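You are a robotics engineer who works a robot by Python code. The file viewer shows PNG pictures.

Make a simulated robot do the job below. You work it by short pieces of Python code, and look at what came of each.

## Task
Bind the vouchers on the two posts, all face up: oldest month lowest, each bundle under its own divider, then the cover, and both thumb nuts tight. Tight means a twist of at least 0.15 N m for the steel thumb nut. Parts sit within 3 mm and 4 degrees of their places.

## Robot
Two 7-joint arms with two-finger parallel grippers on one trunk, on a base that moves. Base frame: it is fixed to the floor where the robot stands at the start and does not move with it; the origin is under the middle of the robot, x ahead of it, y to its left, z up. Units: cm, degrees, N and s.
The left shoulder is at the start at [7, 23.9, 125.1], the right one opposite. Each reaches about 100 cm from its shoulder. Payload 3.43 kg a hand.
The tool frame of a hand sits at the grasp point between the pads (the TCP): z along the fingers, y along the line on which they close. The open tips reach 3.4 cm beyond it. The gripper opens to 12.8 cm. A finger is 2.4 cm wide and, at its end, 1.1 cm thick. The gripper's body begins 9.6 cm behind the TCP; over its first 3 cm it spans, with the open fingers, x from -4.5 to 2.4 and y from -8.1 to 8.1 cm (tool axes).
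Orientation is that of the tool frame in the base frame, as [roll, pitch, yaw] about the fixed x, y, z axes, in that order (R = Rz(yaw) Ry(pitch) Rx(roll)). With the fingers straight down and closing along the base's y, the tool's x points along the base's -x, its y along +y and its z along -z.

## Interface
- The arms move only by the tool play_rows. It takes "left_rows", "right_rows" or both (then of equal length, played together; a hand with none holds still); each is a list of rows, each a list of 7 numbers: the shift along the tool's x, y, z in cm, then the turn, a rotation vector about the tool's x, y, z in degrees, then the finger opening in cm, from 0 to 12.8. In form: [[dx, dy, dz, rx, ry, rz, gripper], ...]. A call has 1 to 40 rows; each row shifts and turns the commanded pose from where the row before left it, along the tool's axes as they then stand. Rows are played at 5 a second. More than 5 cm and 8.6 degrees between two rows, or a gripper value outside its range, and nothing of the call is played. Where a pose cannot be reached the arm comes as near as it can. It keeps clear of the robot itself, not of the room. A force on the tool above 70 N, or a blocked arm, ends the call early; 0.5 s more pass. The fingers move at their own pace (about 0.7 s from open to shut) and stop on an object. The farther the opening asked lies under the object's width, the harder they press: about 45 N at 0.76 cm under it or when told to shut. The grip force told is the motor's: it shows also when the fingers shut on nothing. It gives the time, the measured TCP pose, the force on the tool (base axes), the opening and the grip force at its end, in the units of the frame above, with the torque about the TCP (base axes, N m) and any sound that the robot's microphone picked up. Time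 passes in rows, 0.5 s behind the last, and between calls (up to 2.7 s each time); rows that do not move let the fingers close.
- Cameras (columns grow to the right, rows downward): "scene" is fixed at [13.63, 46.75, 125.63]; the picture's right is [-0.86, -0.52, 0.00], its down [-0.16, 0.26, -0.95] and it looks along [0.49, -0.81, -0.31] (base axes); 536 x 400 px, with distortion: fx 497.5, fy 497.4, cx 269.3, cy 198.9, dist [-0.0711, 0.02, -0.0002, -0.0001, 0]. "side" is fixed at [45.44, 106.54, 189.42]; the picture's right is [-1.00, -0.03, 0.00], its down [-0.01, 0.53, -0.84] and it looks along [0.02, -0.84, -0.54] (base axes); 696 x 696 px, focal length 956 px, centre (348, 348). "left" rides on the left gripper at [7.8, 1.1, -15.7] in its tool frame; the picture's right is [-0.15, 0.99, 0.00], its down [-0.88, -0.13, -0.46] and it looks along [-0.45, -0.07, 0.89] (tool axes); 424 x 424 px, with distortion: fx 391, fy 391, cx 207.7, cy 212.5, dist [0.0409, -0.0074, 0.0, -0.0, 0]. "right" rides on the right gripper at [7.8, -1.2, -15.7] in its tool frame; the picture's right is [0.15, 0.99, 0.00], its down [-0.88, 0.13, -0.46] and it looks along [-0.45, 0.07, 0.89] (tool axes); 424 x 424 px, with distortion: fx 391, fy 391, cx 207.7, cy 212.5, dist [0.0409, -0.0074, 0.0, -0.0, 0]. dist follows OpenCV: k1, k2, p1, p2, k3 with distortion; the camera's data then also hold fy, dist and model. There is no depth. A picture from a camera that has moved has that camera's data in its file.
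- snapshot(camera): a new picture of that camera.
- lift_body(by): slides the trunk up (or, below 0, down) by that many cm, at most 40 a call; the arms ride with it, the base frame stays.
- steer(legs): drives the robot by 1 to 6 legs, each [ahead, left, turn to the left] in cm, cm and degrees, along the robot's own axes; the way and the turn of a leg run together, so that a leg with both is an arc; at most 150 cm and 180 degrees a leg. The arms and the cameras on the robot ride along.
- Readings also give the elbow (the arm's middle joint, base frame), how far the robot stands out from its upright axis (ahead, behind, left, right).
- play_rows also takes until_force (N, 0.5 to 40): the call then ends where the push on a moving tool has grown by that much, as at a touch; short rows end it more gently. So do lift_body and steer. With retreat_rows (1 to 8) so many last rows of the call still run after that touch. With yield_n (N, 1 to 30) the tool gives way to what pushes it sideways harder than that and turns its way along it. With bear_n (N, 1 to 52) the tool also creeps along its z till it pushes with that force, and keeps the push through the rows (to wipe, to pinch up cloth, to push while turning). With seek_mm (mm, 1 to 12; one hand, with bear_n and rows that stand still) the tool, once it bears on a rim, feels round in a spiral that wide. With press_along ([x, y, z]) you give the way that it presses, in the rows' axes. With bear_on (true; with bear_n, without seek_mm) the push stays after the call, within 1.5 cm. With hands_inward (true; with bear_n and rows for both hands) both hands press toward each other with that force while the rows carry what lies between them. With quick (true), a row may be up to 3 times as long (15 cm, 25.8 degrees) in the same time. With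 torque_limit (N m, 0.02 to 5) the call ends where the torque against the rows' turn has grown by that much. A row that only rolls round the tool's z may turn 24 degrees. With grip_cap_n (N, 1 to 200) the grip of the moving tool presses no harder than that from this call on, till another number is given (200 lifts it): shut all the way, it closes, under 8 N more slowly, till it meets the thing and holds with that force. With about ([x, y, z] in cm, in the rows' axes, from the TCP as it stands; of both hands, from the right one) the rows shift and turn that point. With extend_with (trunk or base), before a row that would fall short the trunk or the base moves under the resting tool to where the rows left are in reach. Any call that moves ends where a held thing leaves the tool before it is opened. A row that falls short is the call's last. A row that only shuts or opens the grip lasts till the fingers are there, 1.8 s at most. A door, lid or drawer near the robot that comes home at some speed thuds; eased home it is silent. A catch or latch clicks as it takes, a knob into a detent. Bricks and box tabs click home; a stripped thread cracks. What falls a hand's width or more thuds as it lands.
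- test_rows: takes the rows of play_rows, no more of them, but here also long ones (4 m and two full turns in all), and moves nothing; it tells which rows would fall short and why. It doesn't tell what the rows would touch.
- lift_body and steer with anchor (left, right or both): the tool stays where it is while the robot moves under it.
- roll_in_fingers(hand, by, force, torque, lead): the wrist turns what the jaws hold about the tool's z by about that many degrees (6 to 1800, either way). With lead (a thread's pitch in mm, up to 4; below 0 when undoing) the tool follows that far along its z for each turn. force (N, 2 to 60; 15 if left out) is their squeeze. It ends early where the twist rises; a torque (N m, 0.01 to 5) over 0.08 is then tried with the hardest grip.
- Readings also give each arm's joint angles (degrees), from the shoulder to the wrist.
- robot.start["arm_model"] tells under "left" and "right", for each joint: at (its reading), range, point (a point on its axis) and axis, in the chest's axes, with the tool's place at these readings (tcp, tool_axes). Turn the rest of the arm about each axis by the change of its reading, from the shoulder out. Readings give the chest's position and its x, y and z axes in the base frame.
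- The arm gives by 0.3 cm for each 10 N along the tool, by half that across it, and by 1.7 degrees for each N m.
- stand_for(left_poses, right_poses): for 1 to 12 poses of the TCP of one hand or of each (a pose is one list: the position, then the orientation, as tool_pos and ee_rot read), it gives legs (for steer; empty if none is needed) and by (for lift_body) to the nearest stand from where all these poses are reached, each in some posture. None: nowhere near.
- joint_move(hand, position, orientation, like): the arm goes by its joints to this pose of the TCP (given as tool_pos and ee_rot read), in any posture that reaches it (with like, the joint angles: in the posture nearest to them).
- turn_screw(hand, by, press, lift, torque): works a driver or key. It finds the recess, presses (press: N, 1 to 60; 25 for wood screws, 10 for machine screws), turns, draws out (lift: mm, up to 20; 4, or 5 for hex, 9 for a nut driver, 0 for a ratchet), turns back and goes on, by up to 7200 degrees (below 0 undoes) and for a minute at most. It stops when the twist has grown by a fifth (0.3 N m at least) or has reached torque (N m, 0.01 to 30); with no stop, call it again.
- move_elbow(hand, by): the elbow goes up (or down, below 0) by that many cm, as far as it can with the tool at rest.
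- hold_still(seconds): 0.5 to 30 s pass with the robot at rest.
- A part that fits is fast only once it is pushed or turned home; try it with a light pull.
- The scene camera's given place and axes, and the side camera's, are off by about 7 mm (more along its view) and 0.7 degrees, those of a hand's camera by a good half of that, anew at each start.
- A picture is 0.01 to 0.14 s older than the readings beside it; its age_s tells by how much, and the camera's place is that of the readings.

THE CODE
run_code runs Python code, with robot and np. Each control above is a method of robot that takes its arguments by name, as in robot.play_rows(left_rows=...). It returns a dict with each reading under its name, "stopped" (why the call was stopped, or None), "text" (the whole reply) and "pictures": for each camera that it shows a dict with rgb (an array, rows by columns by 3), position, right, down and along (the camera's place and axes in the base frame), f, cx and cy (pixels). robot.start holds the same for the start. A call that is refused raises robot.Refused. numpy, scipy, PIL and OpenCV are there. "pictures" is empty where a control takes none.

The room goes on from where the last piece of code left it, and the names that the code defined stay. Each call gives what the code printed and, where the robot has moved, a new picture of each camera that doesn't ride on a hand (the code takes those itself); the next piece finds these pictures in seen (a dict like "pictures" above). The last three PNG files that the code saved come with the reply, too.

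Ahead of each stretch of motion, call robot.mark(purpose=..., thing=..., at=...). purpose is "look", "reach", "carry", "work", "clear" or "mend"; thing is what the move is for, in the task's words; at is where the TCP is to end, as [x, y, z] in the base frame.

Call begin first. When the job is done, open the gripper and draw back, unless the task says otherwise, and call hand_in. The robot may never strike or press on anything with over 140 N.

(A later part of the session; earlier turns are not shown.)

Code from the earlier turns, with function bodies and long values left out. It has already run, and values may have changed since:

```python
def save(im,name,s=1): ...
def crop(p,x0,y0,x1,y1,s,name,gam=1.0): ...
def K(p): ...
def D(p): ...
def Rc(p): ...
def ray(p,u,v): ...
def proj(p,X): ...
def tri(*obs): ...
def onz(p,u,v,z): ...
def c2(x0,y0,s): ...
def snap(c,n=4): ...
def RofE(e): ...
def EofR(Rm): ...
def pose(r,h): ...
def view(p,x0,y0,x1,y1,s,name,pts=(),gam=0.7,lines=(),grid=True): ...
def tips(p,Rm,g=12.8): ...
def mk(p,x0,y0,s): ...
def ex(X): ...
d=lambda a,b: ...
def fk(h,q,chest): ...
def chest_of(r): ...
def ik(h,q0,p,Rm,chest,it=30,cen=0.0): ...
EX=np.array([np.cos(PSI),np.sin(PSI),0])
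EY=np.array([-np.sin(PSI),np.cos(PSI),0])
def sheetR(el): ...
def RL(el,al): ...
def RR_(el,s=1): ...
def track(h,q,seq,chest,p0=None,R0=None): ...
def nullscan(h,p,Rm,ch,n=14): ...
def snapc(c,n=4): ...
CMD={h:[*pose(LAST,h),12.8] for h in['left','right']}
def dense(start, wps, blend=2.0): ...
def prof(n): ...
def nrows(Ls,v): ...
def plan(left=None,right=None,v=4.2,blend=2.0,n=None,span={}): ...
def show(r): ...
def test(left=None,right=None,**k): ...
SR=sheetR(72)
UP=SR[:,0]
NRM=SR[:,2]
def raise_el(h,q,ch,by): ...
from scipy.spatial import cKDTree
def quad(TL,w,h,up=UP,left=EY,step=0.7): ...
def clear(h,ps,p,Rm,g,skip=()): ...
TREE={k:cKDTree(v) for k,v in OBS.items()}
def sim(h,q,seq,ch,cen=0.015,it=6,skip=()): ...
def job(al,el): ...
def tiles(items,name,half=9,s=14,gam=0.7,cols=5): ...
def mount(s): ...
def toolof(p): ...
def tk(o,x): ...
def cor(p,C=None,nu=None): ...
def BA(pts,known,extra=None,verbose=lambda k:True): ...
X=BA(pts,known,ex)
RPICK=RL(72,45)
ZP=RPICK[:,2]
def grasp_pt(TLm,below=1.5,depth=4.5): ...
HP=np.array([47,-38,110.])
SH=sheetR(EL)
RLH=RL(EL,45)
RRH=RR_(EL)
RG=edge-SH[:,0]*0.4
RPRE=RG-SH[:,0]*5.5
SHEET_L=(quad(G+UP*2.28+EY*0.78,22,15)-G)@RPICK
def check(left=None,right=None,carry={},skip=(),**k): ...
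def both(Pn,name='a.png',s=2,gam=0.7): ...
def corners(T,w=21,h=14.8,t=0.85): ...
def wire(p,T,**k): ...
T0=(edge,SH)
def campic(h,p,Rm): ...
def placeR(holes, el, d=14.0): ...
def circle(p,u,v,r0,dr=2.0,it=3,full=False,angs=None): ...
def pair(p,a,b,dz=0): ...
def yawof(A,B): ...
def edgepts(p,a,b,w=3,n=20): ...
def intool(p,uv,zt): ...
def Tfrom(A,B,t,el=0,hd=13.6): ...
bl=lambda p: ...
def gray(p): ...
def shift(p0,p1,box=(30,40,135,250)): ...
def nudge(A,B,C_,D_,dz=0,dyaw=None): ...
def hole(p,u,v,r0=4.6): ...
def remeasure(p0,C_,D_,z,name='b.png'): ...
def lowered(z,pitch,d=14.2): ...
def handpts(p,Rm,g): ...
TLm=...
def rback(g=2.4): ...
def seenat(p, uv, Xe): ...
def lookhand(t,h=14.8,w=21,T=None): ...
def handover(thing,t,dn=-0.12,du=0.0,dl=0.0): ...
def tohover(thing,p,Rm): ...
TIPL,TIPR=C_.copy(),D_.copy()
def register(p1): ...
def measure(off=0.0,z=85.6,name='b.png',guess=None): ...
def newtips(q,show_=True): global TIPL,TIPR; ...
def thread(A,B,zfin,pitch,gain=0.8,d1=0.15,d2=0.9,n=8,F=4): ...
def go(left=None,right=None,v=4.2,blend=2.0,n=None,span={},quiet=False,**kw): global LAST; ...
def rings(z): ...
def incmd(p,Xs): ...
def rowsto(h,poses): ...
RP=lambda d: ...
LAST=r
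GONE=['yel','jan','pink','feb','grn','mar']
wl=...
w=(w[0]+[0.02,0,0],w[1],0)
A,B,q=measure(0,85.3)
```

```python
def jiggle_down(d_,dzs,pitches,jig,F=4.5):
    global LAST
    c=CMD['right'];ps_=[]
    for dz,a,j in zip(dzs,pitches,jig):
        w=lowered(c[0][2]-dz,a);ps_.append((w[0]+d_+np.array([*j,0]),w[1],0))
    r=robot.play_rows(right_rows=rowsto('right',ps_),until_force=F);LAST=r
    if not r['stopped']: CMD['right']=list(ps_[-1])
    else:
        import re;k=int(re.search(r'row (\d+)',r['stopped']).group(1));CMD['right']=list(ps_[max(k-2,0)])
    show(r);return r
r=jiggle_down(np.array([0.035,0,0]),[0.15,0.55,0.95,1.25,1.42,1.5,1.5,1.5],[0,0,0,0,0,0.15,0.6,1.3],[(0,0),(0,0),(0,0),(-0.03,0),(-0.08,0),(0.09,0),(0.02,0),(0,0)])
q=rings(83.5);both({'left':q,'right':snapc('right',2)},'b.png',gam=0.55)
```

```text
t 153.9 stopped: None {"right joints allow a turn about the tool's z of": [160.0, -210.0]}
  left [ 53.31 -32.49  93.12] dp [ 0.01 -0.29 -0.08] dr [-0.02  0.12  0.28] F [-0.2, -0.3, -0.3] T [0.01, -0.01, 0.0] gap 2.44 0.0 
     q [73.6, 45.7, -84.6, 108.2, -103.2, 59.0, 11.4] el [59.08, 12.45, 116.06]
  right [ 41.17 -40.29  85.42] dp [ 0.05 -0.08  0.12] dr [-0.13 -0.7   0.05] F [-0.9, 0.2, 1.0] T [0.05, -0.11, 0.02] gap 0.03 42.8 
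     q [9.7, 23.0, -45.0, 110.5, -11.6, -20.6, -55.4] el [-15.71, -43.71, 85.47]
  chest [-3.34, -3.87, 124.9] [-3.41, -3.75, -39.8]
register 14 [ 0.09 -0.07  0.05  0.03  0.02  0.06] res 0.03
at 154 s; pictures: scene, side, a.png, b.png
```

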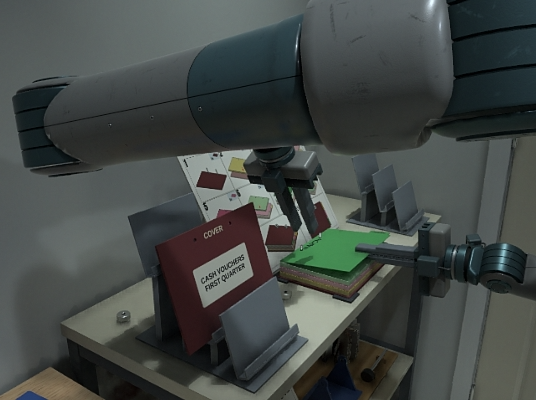

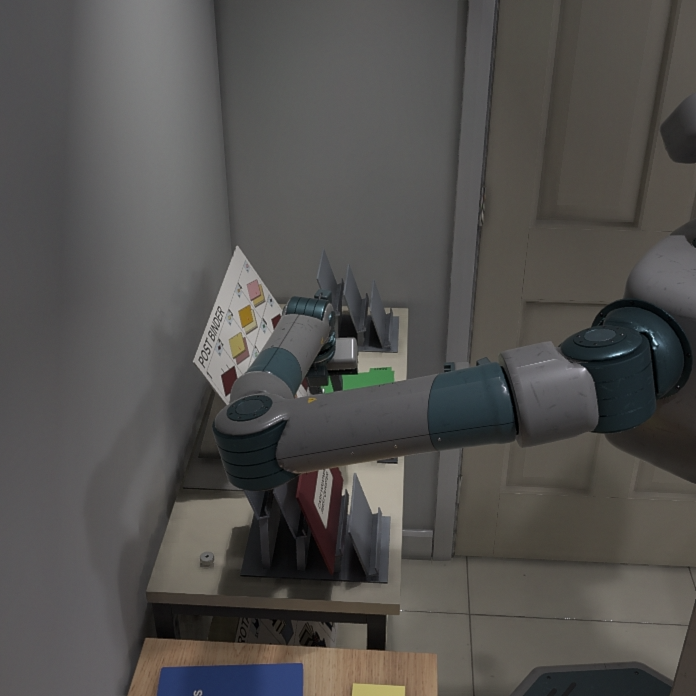

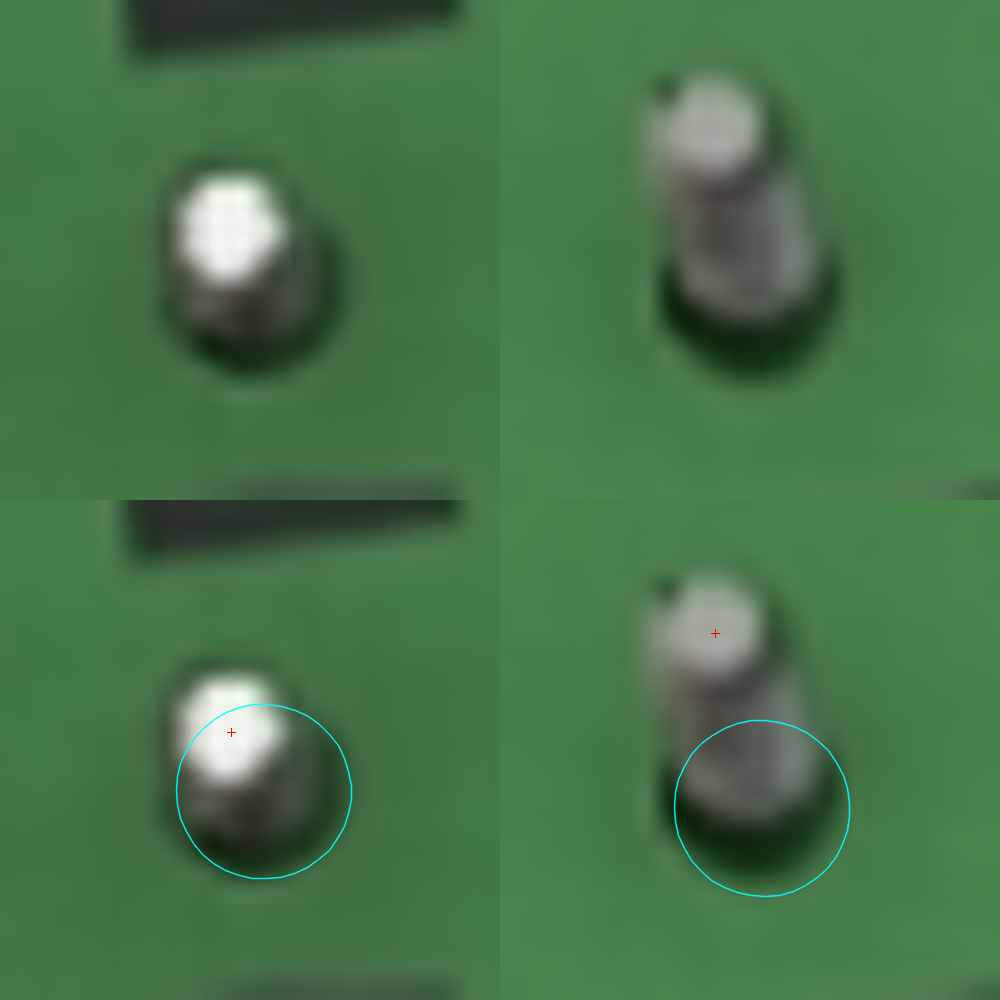

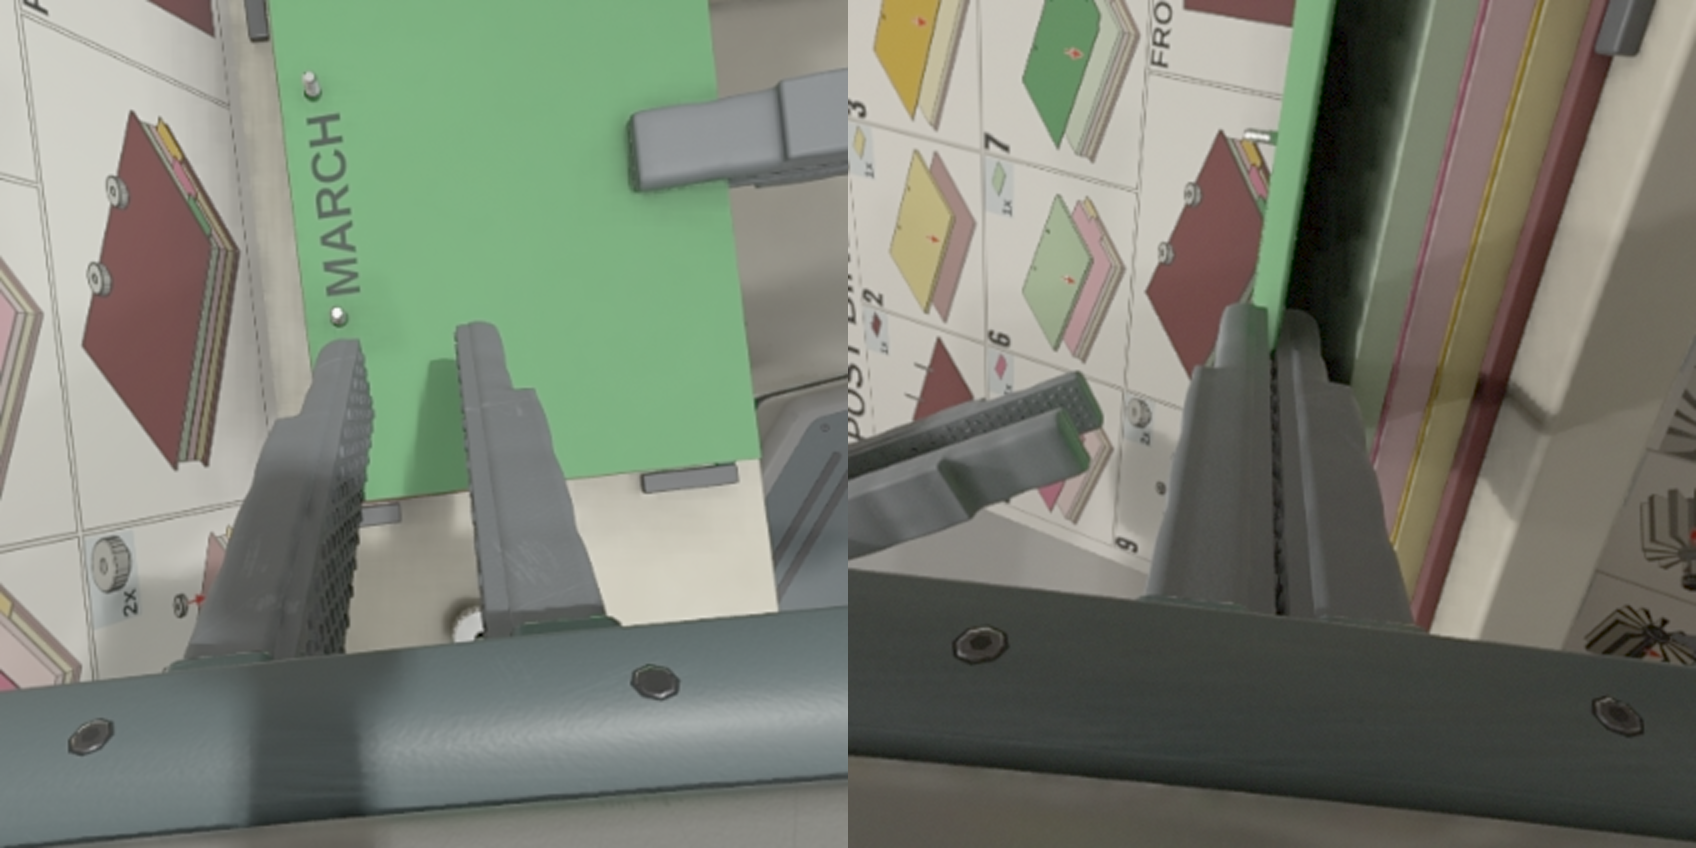

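```python
c=CMD['right']
robot.mark(purpose="clear",thing="March divider",at=(c[0]-EX*5.5).round(1).tolist())
r=go(right=[(c[0],c[1],0.55)],n=1)
P={k:snapc(k,4) for k in ['left','right','side','scene']}
both({'left':P['left'],'right':P['right']},'a.png')
u,v=proj(cor(P['side']),TIPL)[0];a=view(P['side'],int(u)-50,int(v)-50,int(u)+130,int(v)+80,6,None)
u,v=proj(cor(P['scene']),TIPL)[0];b=view(P['scene'],int(u)-60,int(v)-50,int(u)+120,int(v)+80,6,None)
save(np.hstack([a,b]),'b.png')
```

```text
t 154.4 stopped: None {'left_mean force': [0.27, 0.08, 0.05], 'right_mean force': [-0.41, 0.16, 0.78], "right joints allow a turn about the tool's z of": [160.0, -210.0]}
  left [ 53.31 -32.49  93.14] dp [ 0.01 -0.29 -0.06] dr [-0.02  0.12  0.18] F [0.5, 0.0, -0.6] T [0.04, -0.02, 0.01] gap 2.44 0.0 
     q [73.6, 45.7, -84.6, 108.3, -103.3, 59.0, 11.4] el [59.08, 12.45, 116.06]
  right [ 41.14 -40.31  85.41] dp [ 0.02 -0.1   0.11] dr [-0.32 -0.29 -0.05] F [0.4, -0.8, -0.2] T [-0.01, -0.02, -0.01] gap 0.65 0.0 
     q [10.0, 23.3, -45.4, 110.9, -11.4, -21.5, -55.5] el [-15.77, -43.84, 85.64]
  chest [-3.32, -3.88, 124.9] [-3.41, -3.76, -39.8]
at 155 s; pictures: scene, side, a.png
```

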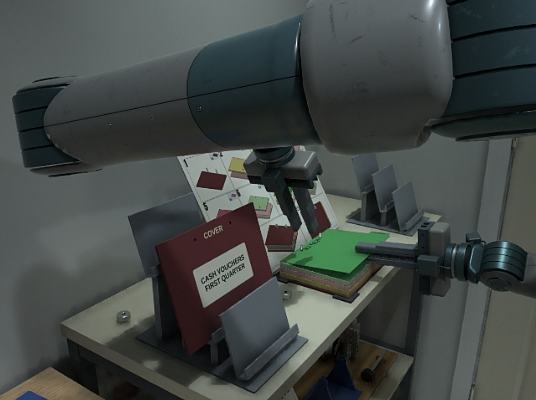

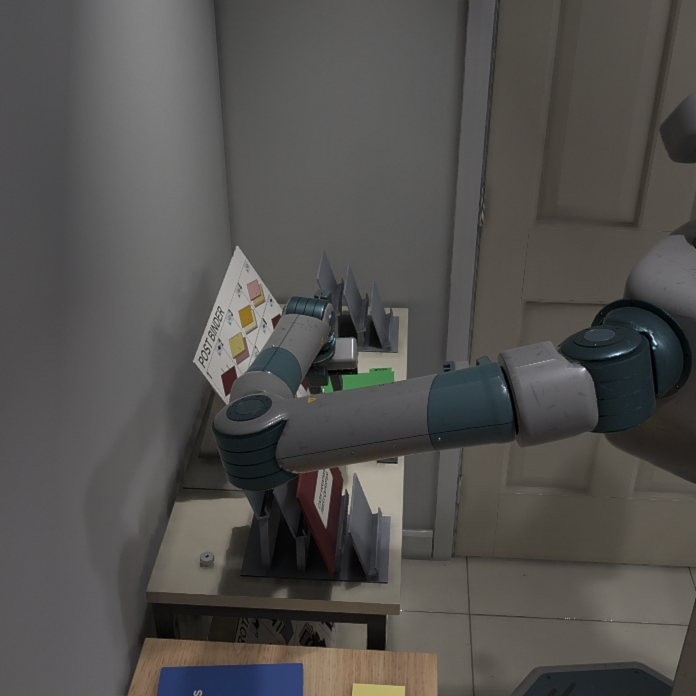

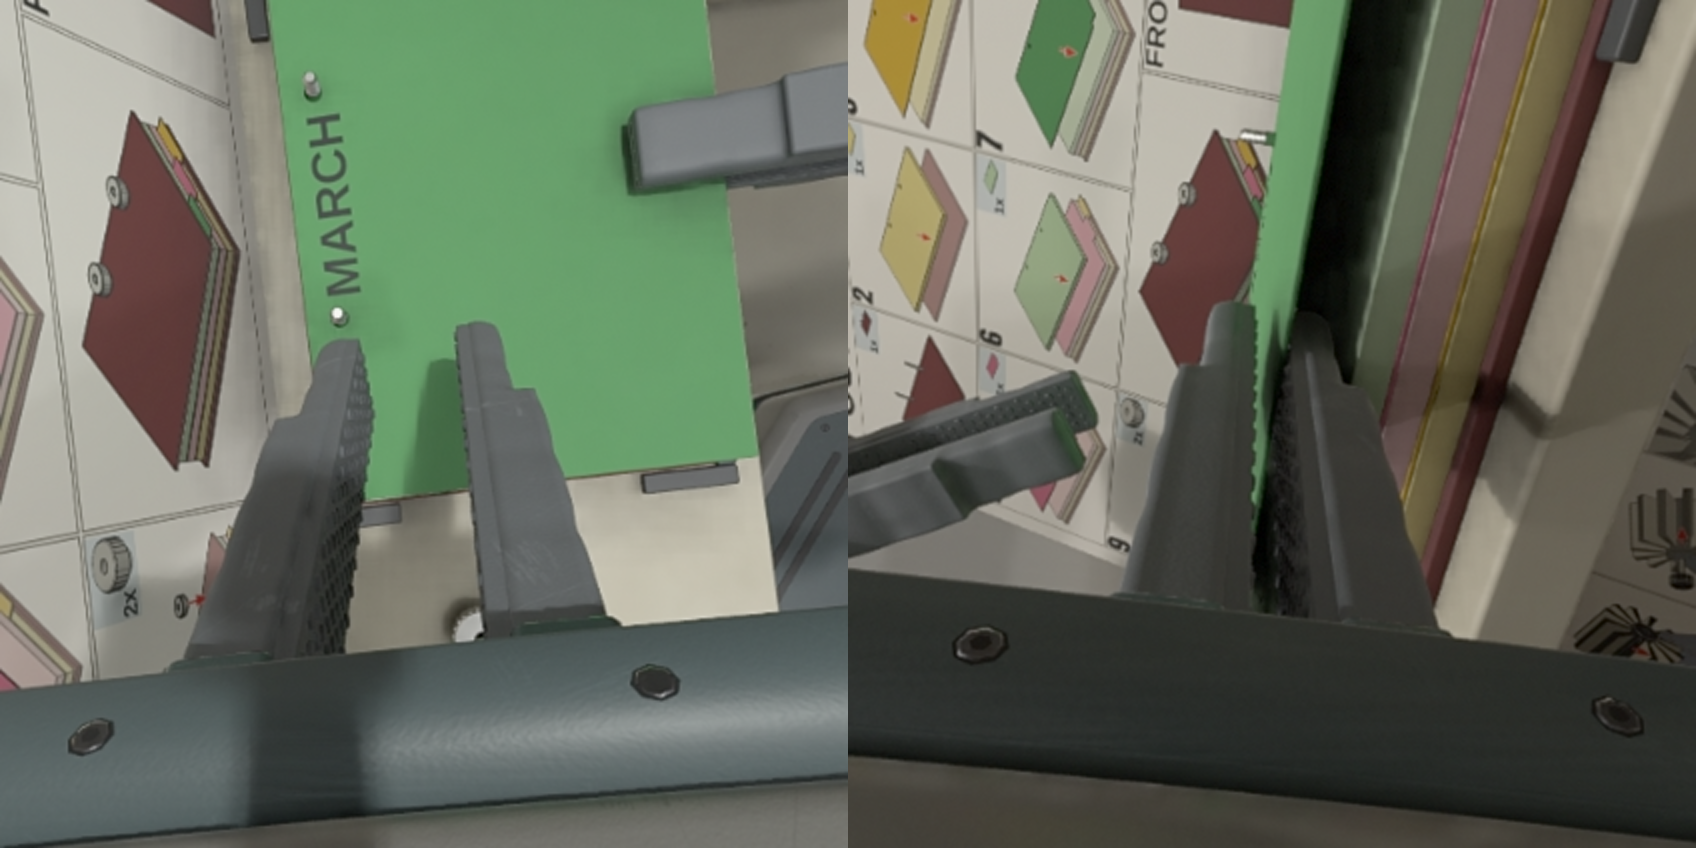

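```python
q=rings(83.3)
u,v=proj(cor(P['scene']),TIPL)[0];b=view(P['scene'],int(u)-60,int(v)-50,int(u)+120,int(v)+80,6,'b.png')
print(TLm, UP,NRM,ZP,SR)
print(RPICK, HP, RLH, RRH, RG, RPRE, T0, SH)
print({k:v for k,v in X.items()})
```

```text
register 13 [ 0.06 -0.09  0.01  0.05 -0.09  0.03] res 0.09
{'jan': array([ 66.81,   2.74, 105.8 ]), 'mar': array([ 61.31,   2.99, 102.21]), 'feb': array([50.33,  3.34, 94.75]), 'cov': array([56.05,  3.54, 99.16]), 'pink': array([ 58.28, -63.62, 102.13]), 'grn': array([ 47.34, -63.16,  94.88])} [ 0.31 -0.01  0.95] [-0.95  0.04  0.31] [-0.25 -0.7  -0.67] [[ 0.31  0.04 -0.95]
 [-0.01  1.    0.04]
 [ 0.95  0.    0.31]]
[[ 0.19 -0.95 -0.25]
 [-0.71  0.04 -0.7 ]
 [ 0.67  0.31 -0.67]] [ 47. -38. 110.] [[ 0.55 -0.57 -0.61]
 [-0.73  0.02 -0.68]
 [ 0.41  0.82 -0.41]] [[-0.04  0.57  0.82]
 [-1.   -0.02 -0.03]
 [-0.   -0.82  0.57]] [ 36.05 -47.31 102.59] [ 31.55 -47.13  99.43] (array([ 36.38, -47.32, 102.82]), array([[ 0.82,  0.04, -0.57],
       [-0.03,  1.  ,  0.02],
       [ 0.57,  0.  ,  0.82]])) [[ 0.82  0.04 -0.57]
 [-0.03  1.    0.02]
 [ 0.57  0.    0.82]]
{'jan TL': array([ 66.86,   2.74, 105.73]), 'jan hL': array([ 66.14,  -3.74, 104.67]), 'jan hR': array([ 65.82, -11.71, 104.62]), 'jan BL': array([62.24,  3.03, 91.57]), 'jan TR': array([ 65.82, -18.1 , 106.1 ]), 'mar TL': array([ 61.35,   2.96, 102.09]), 'mar TR': array([ 60.44, -18.  , 102.16]), 'mar hL': array([ 60.64,  -3.49, 101.08]), 'mar hR': array([ 60.32, -11.52, 101.06]), 'mar BL': array([56.77,  3.16, 87.82]), 'cov TL': array([55.96,  3.54, 99.2 ]), 'cov TR': array([ 55.05, -18.25,  99.27]), 'cov BL': array([51.06,  3.73, 84.17]), 'cov hL': array([55.03, -3.28, 97.9 ]), 'cov hR': array([ 54.68, -11.31,  97.92]), 'feb TL': array([50.33,  3.34, 94.75]), 'feb TR': array([ 49.48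, -17.76,  94.83]), 'feb BL': array([45.78,  3.54, 80.44]), 'feb BR': array([ 44.87, -17.54,  80.65]), 'nut1': array([71.33, -3.05, 80.88]), 'nut2': array([ 51.79, -24.31,  80.65]), 'table far left': array([79.85,  3.39, 79.46]), 'rack a': array([65.79, -0.25, 79.6 ]), 'rack b': array([42.7 ,  0.56, 79.57]), 'rack c': array([ 42.08, -14.42,  79.58]), 'base near left': array([ 41.45, -29.52,  80.04]), 'base near right': array([ 40.79, -51.31,  80.02]), 'base far right': array([ 56.29, -51.83,  80.02]), 'base far left': array([ 57.05, -30.16,  80.03]), 'post L top': array([ 55.23, -36.94,  84.6 ]), 'post R top': array([ 54.88, -44.86,  84.68]), 'post L bot': array([ 55.22, -36.94,  80.03]), 'post R bot': array([ 54.94, -44.98,  80.03]), 'sign TL': array([ 73.99, -20.5 , 106.31]), 'yel TLf': array([ 52.34, -63.37,  98.59]), 'yel TRf': array([ 51.49, -83.93,  98.88]), 'grn TLf': array([ 46.88, -63.06,  95.05]), 'grn TRf': array([ 46.02, -83.77,  95.26]), 'grn BRf': array([ 41.59, -84.42,  80.86]), 'grn BLf': array([ 42.39, -62.8 ,  81.07]), 'table near right': array([ 37.4 , -85.16,  79.46]), 'wood corner': array([80.27,  6.16, 72.11]), 'yel TLb': array([ 53.19, -63.32,  98.53]), 'grn TLb': array([ 47.73, -63.05,  94.93]), 'pink TLf': array([ 57.85, -63.54, 102.25]), 'pink TLb': array([ 58.64, -63.49, 102.23]), 'pink BLb': array([ 54.13, -63.28,  88.16]), 'rack2 a': array([ 40.14, -65.78,  79.79]), 'rack2 b': array([ 57.47, -66.34,  80.02]), 'rack2 c': array([ 39.52, -80.78,  79.78])}
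at 155 s; pictures: a.png, b.png
```

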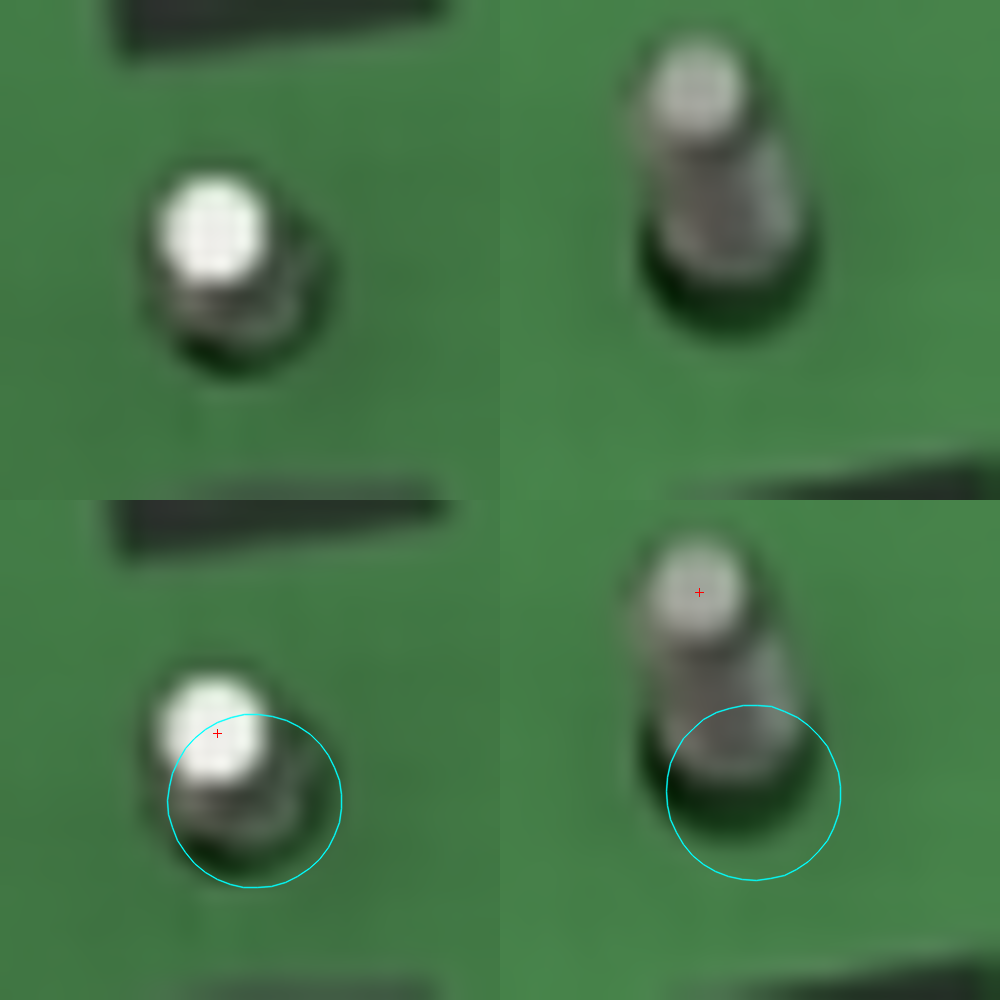

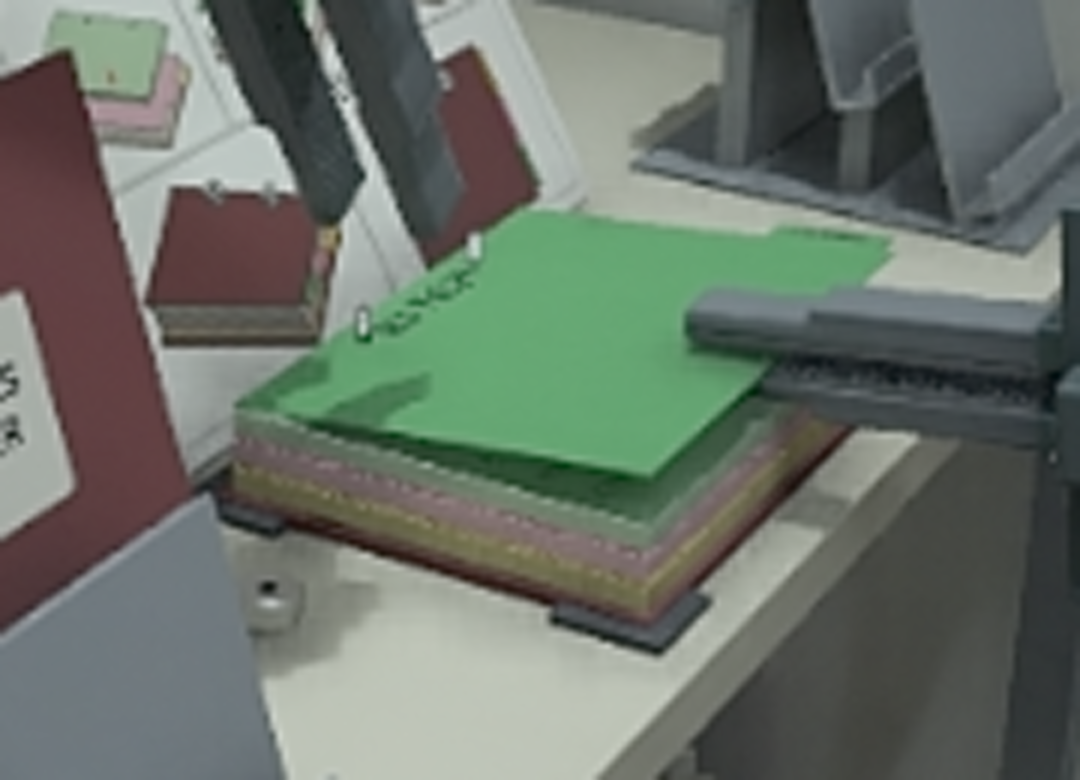

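```python
G=grasp_pt(TLm['cov'])+NRM*0.15;g=2.4
wl=[([49,-27,105],RL(78,52),g),(G+UP*10-EY*7+NRM*1.2,RPICK,g),(G+UP*7.2+NRM*0.1,RPICK,g)]
print(G,list(TREE))
check(wl,rback(),skip=GONE+['stack'],blend={'left':3,'right':0.7},n=19)
```

```text
[55.18  2.79 97.04] ['jan', 'mar', 'cov', 'feb', 'sign', 'grn', 'yel', 'pink', 'wall', 'rack0', 'rack1', 'rack2', 'rack3', 'rkgrn', 'rkyel', 'rkpink', 'stack']
left 19 rows q [ 66.  98. -77. 116. -46.  54. -47.] err 0.000 j6 52 59 elbow [ 43.  45. 127.] [((2.8, 19), 'cov/finger'), ((3.8, 18), 'rack2/finger'), ((5.0, 2), 'cov/body'), ((6.3, 19), 'rack3/finger'), ((7.5, 0), 'cov/arm')]
right 19 rows q [ -3.  16. -18. 108. -14.  29. -56.] err 0.000 j6 -21 29 elbow [-20. -35.  83.] [((14.4, 0), 'sign/finger'), ((22.0, 0), 'cov/finger'), ((22.7, 14), 'rkgrn/finger'), ((24.7, 19), 'rkgrn/body'), ((24.9, 14), 'rkyel/finger')]
between hands [ 8.8  9.4 10.8 13.2 15.9 17.6 19.3 21.4 23.5 25.9 28.5 31.3 34.3 37.3
 40.4 43.3 46.  47.9 49.1 49.5]
every row is in reach
at 155 s; pictures: scene, side
```

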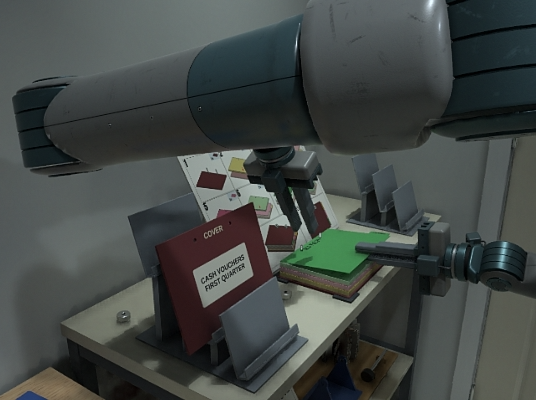

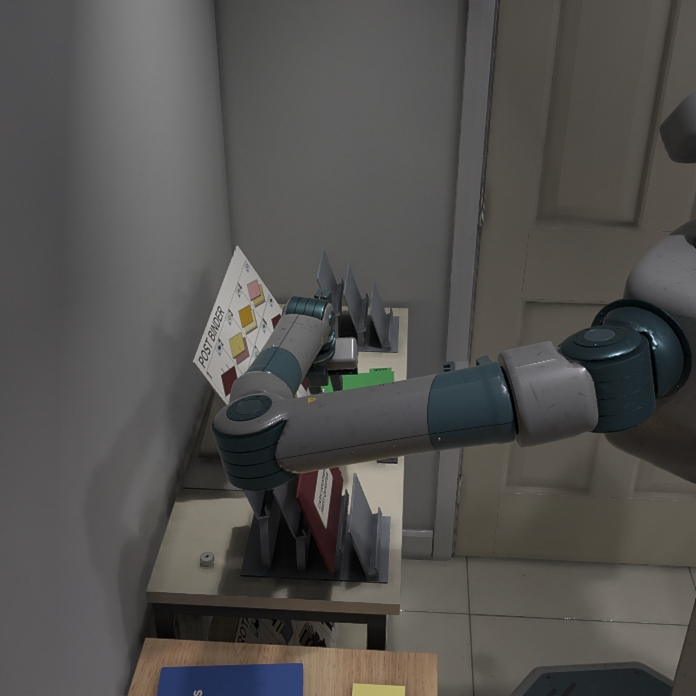

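```python
robot.mark(purpose="reach",thing="cover",at=G.round(1).tolist())
r=go(wl,rback(),blend={'left':3,'right':0.7},n=19)
P={k:snapc(k,4) for k in ['left','right','side','scene']};P20=P
pts=incmd(P['left'],[TLm['cov'],X['cov TR'],X['cov hL'],X['cov hR'],X['nut1'],X['nut2']]);print(pts)
view(P['left'],0,0,424,424,3,'a.png',pts,gam=0.7)
u,v=proj(cor(P['scene']),TIPL)[0];b=view(P['scene'],int(u)-60,int(v)-50,int(u)+120,int(v)+80,6,'b.png')
u,v=proj(cor(P['side']),TIPL)[0];a=view(P['side'],int(u)-50,int(v)-60,int(u)+130,int(v)+70,6,'c.png')
check([(G,RPICK,g)],skip=GONE+['stack','cov'],v=2.6)
```

```text
t 158.8 stopped: None {"left joints allow a turn about the tool's z of": [130.0, -310.0], "right joints allow a turn about the tool's z of": [300.0, -140.0]}
  left [ 56.99   2.71 103.9 ] dp [-0.32 -0.   -0.02] dr [ 0.29 -0.06  0.15] F [0.2, -0.3, -0.6] T [-0.02, 0.05, 0.0] gap 2.44 0.1 
     q [65.5, 99.1, -77.1, 116.3, -46.1, 54.1, -46.8] el [42.14, 45.04, 127.07]
  right [ 31.65 -47.15  99.68] dp [ 0.1  -0.02  0.25] dr [-0.01 -0.2  -0.2 ] F [-0.6, 0.0, -0.3] T [0.02, -0.01, 0.01] gap 2.39 0.1 
     q [-3.2, 15.2, -17.5, 108.6, -14.2, 28.8, -55.6] el [-19.79, -35.1, 83.22]
  chest [-3.47, -3.64, 124.9] [-3.41, -3.76, -39.8]
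[[211.97 252.37]
 [185.49 -37.43]
 [208.91 155.42]
 [198.96  54.84]
 [  8.07 242.07]
 [183.03  64.77]]
left 5 rows q [ 61.  97. -84. 117. -46.  45. -54.] err 0.000 j6 44 54 elbow [ 43.  45. 126.] [((2.1, 5), 'rack2/finger'), ((2.8, 5), 'rack1/finger'), ((6.2, 5), 'rack0/finger'), ((6.2, 5), 'rack3/finger'), ((9.1, 5), 'rack3/body')]
every row is in reach
at 159 s; pictures: scene, side, a.png, b.png, c.png
```

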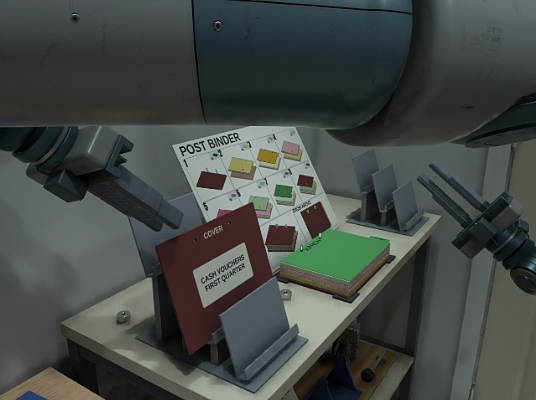

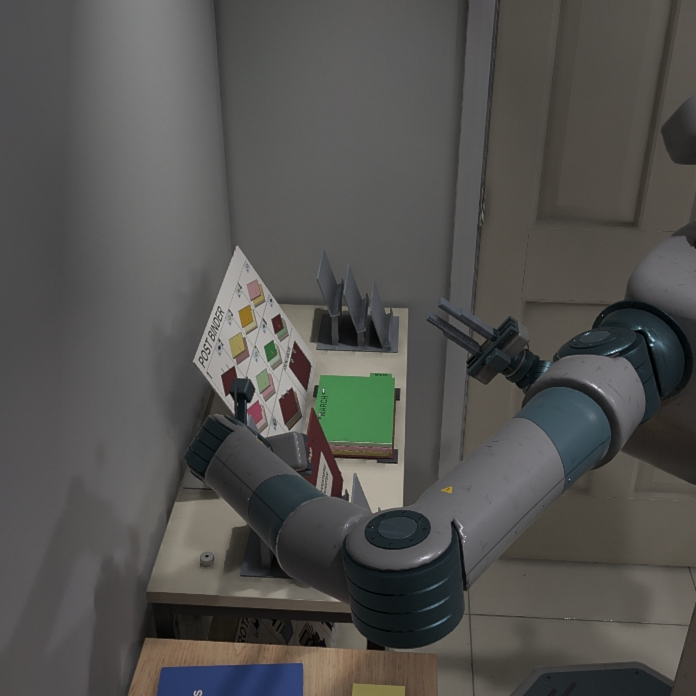

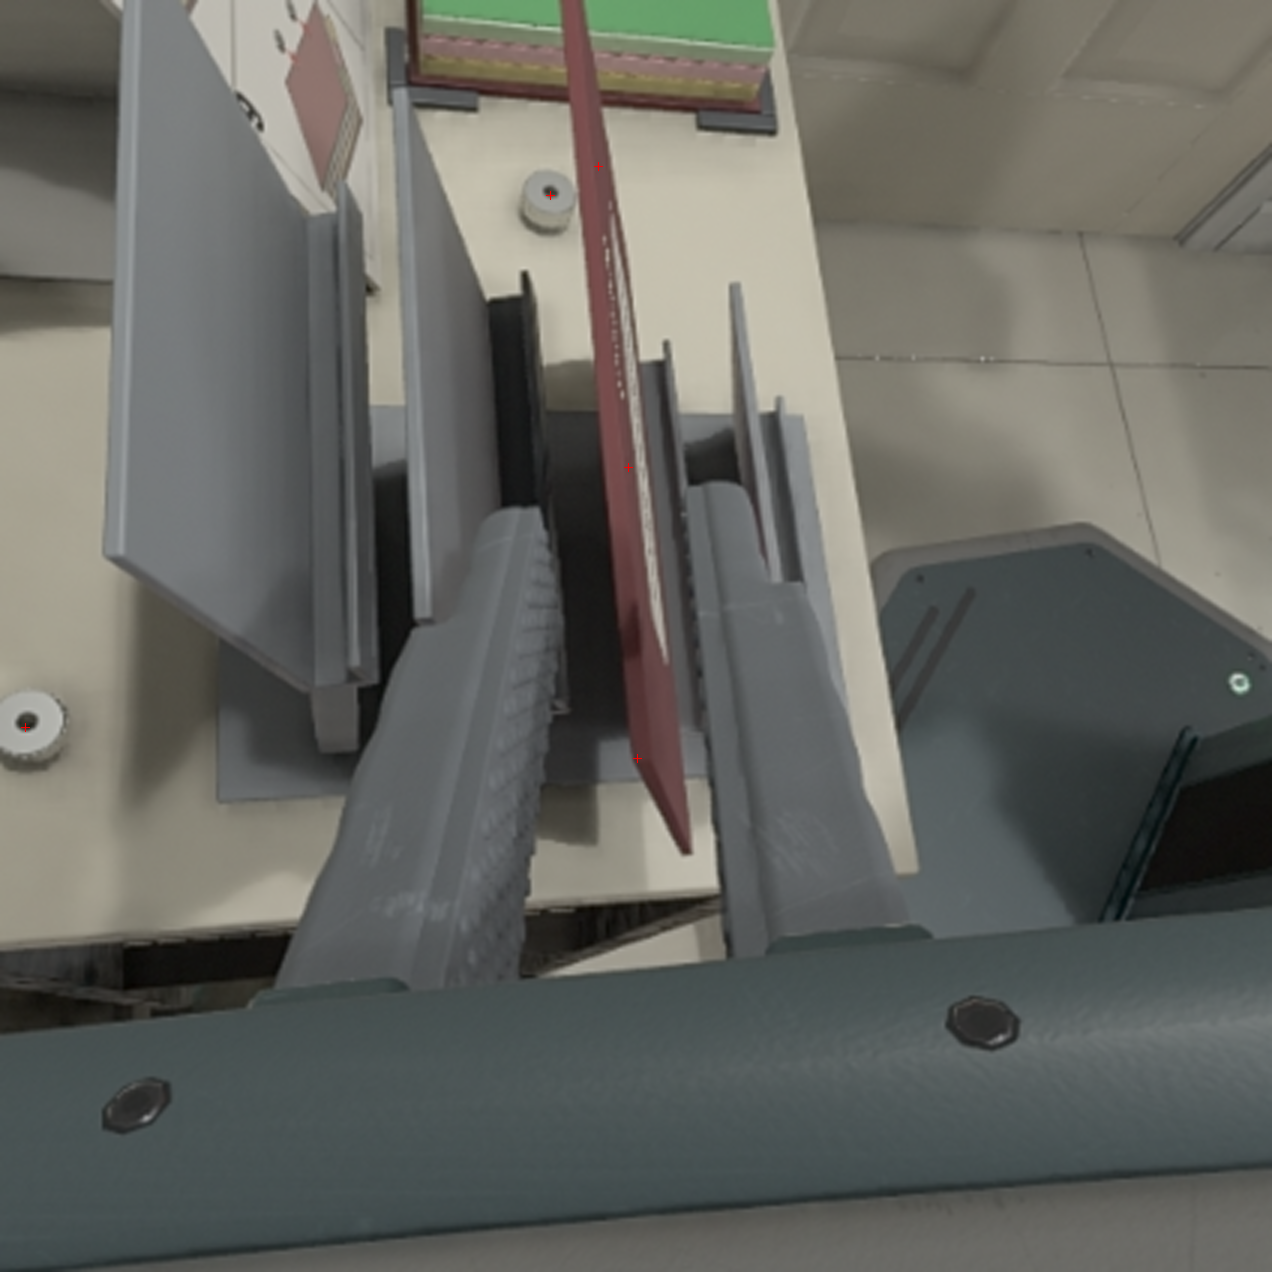

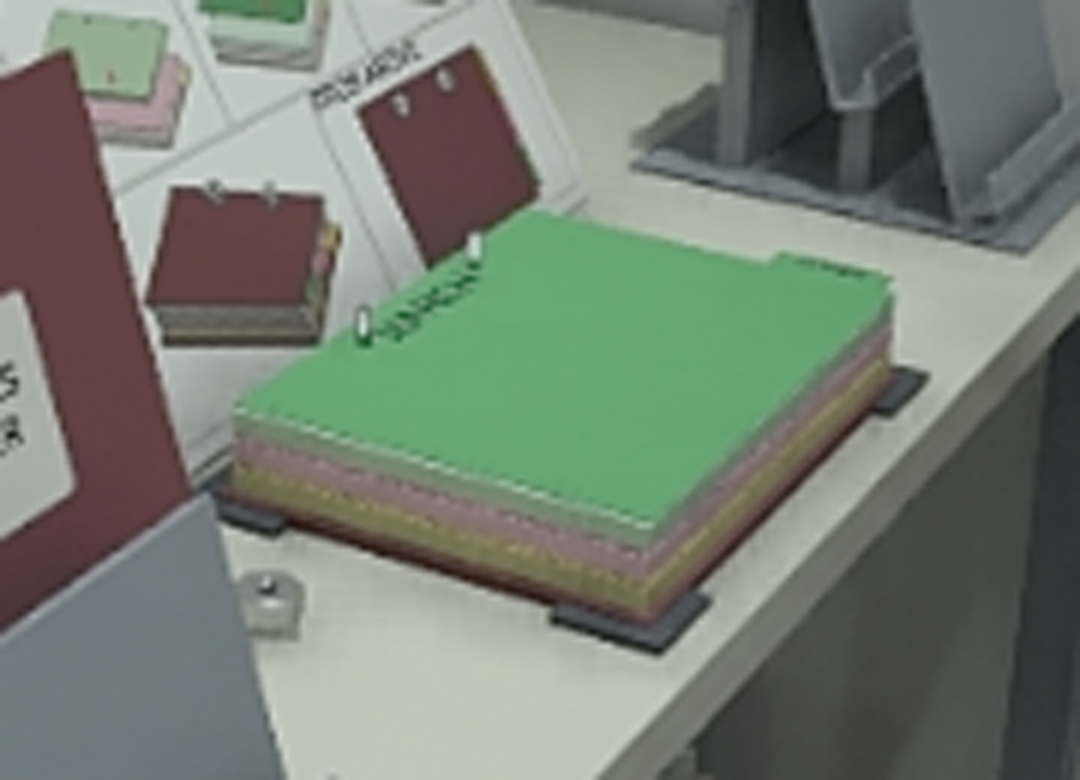

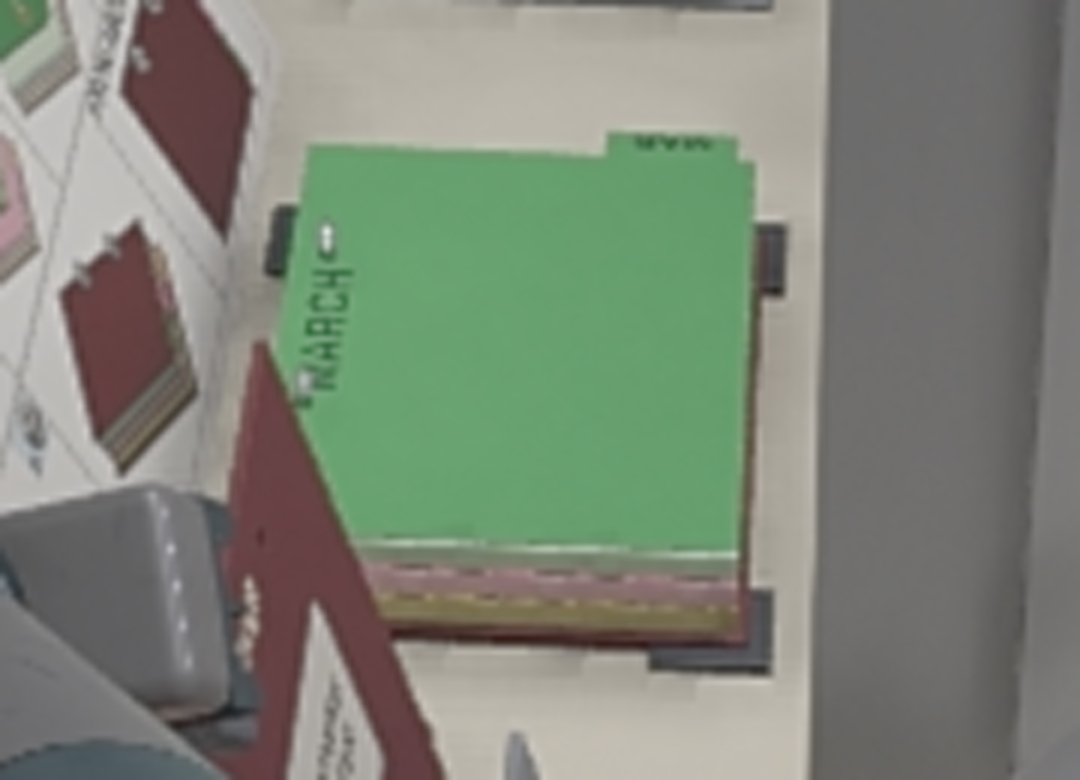

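```python
view(P['left'],195,225,245,295,16,'a.png',pts,gam=0.6)
for uv in [(211.5,252.2),(218,251.5)]:
    Y=seenat(P['left'],uv,TLm['cov']);print(Y,SR.T@(Y-TLm['cov']))
```

```text
[56.06  3.51 99.1 ] [-0.06 -0.03 -0.03]
[55.7   3.52 99.2 ] [-0.08 -0.03  0.35]
at 159 s; pictures: a.png
```

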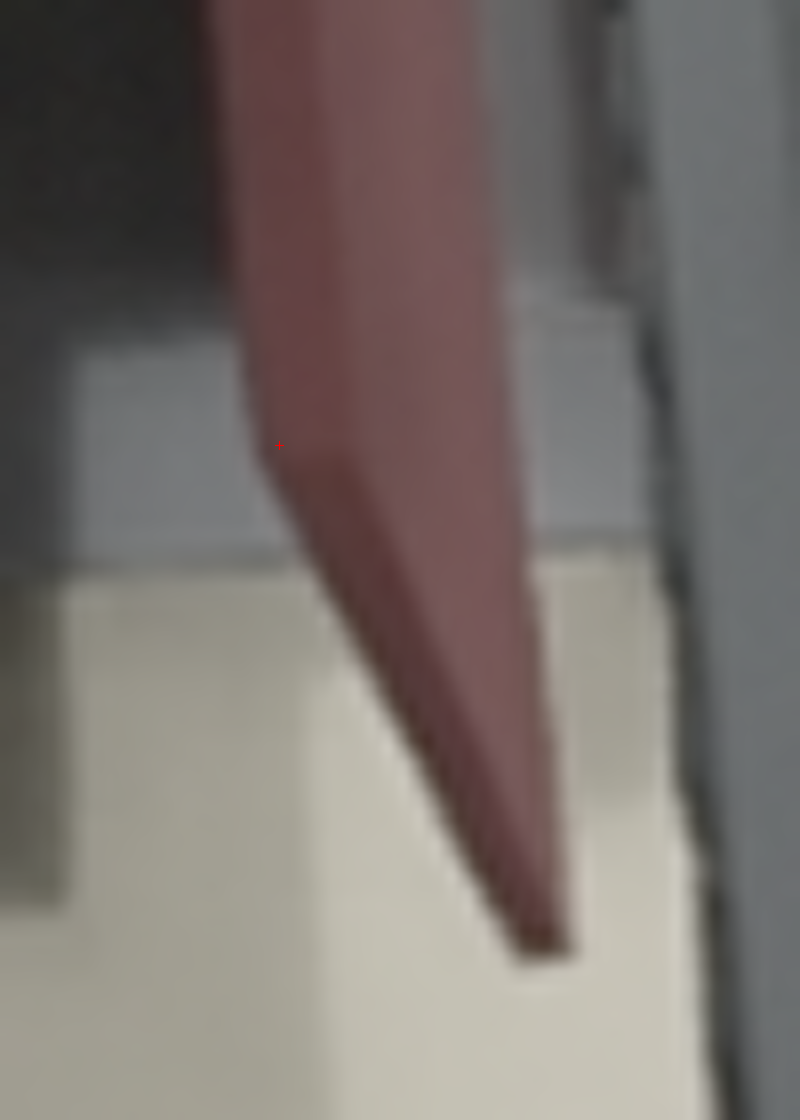

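```python
Y=seenat(P['left'],(213.7,252.7),TLm['cov']);print(SR.T@(Y-TLm['cov']))
G=grasp_pt(Y)+NRM*0.08
r=go([(G,RPICK,g)],v=2.6,quiet=True);assert not r['stopped']
r=go([(G,RPICK,0)],n=1)
P={k:snapc(k,3) for k in ['left']};P21=P
view(P['left'],0,0,424,424,3,'a.png',gam=0.7)
wl=[(G+UP*2.5+NRM*0.5,RPICK,0),(G+UP*7-EY+NRM*1.2,RPICK,0),(G+UP*13-EY*7+NRM*1.8,RL(71,45),0),([51.5,-26,112],RL(45,45),0),(HP,RLH,0)]
print(SHEET_L.shape,SHEET_L.min(0),SHEET_L.max(0))
uu,ll=np.meshgrid(np.linspace(0,15.6,17),np.linspace(0,21.8,23));COV_L=(Y-G-np.outer(uu.ravel(),UP)-np.outer(ll.ravel(),EY))@RPICK
check(wl,carry={'left':COV_L},skip=GONE+['cov'],blend=1.5,v=3.4)
rows,path=plan(wl,None,3.4,1.5);pp,rr,gg=path['left']
for k in ['rack0','rack1','rack2','rack3','sign','stack']:
    print(k,np.round([TREE[k].query(p_+COV_L@r_.T)[0].min() for p_,r_ in zip(pp,rr)],1))
c=CMD['right'];print('right hand',np.round([cKDTree(handpts(*c)).query(p_+COV_L@r_.T)[0].min() for p_,r_ in zip(pp,rr)],1))
```

```text
[-0.08  0.01  0.09]
t 160.9 stopped: None {'left_mean force': [-0.7, 0.38, 0.51], 'right_mean force': [0.2, 0.01, -0.04], "left joints allow a turn about the tool's z of": [120.0, -230.0]}
  left [54.82  2.9  96.91] dp [-0.31  0.09 -0.07] dr [0.27 0.01 0.08] F [-0.2, 0.4, 1.0] T [-0.04, 0.04, -0.01] gap 0.37 44.6 
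     q [60.1, 98.1, -84.3, 117.6, -45.7, 44.3, -55.1] el [42.7, 44.6, 126.67]
  right [ 31.64 -47.14  99.68] dp [ 0.09 -0.01  0.25] dr [-0.01 -0.2  -0.2 ] F [-0.4, -0.4, 0.0] T [-0.01, 0.0, 0.01] gap 2.39 0.1 
     q [-3.2, 15.2, -17.5, 108.6, -14.2, 28.8, -55.6] el [-19.79, -35.1, 83.22]
  chest [-3.49, -3.63, 124.9] [-3.41, -3.76, -39.8]
(759, 3) [-9.55 -0.   -2.16] [16.62  0.   24.  ]
left 18 rows q [ 72.  44. -71.  99. -52.  50.   8.] err 0.000 j6 44 59 elbow [ 59.  12. 116.] [((0.2, 0), 'rack1/sheet'), ((2.1, 0), 'rack1/finger'), ((3.1, 3), 'rack0/sheet'), ((3.3, 0), 'rack2/finger'), ((4.3, 0), 'rack2/sheet')]
every row is in reach
rack0 [ 3.9  3.8  3.4  3.1  4.7  6.8  8.4  8.7  9.1  9.8 11.2 13.5 16.4 19.2
 21.9 24.8 26.9 28.2 28.7]
rack1 [ 0.2  0.4  0.7  1.2  1.6  2.3  4.1  5.5  7.   8.6 10.7 13.5 16.6 19.6
 22.4 25.2 27.2 28.4 28.8]
rack2 [ 4.3  4.5  4.8  5.3  5.7  6.   6.7  8.2  9.7 11.1 12.9 15.2 17.9 20.5
 23.  25.5 27.4 28.5 28.9]
rack3 [ 8.4  8.6  8.9  9.4  9.8 10.1 10.6 11.7 12.9 13.9 15.2 17.  19.2 21.4
 23.6 26.1 28.  29.2 29.6]
sign [10.  10.2 10.9 11.9 12.9 13.7 14.7 16.4 18.1 19.1 19.8 20.4 21.  21.7
 22.2 22.8 23.2 23.4 23.5]
stack [11.9 12.  12.2 12.8 13.1 13.5 14.2 14.5 15.1 15.9 16.7 17.6 18.4 18.8
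 18.9 19.  19.1 19.2 19.3]
right hand [33.5 33.4 33.2 32.4 30.7 28.5 26.  22.4 18.9 15.4 12.1  9.1  6.9  5.7
  4.5  3.4  3.   2.8  2.8]
at 161 s; pictures: scene, side, a.png
```

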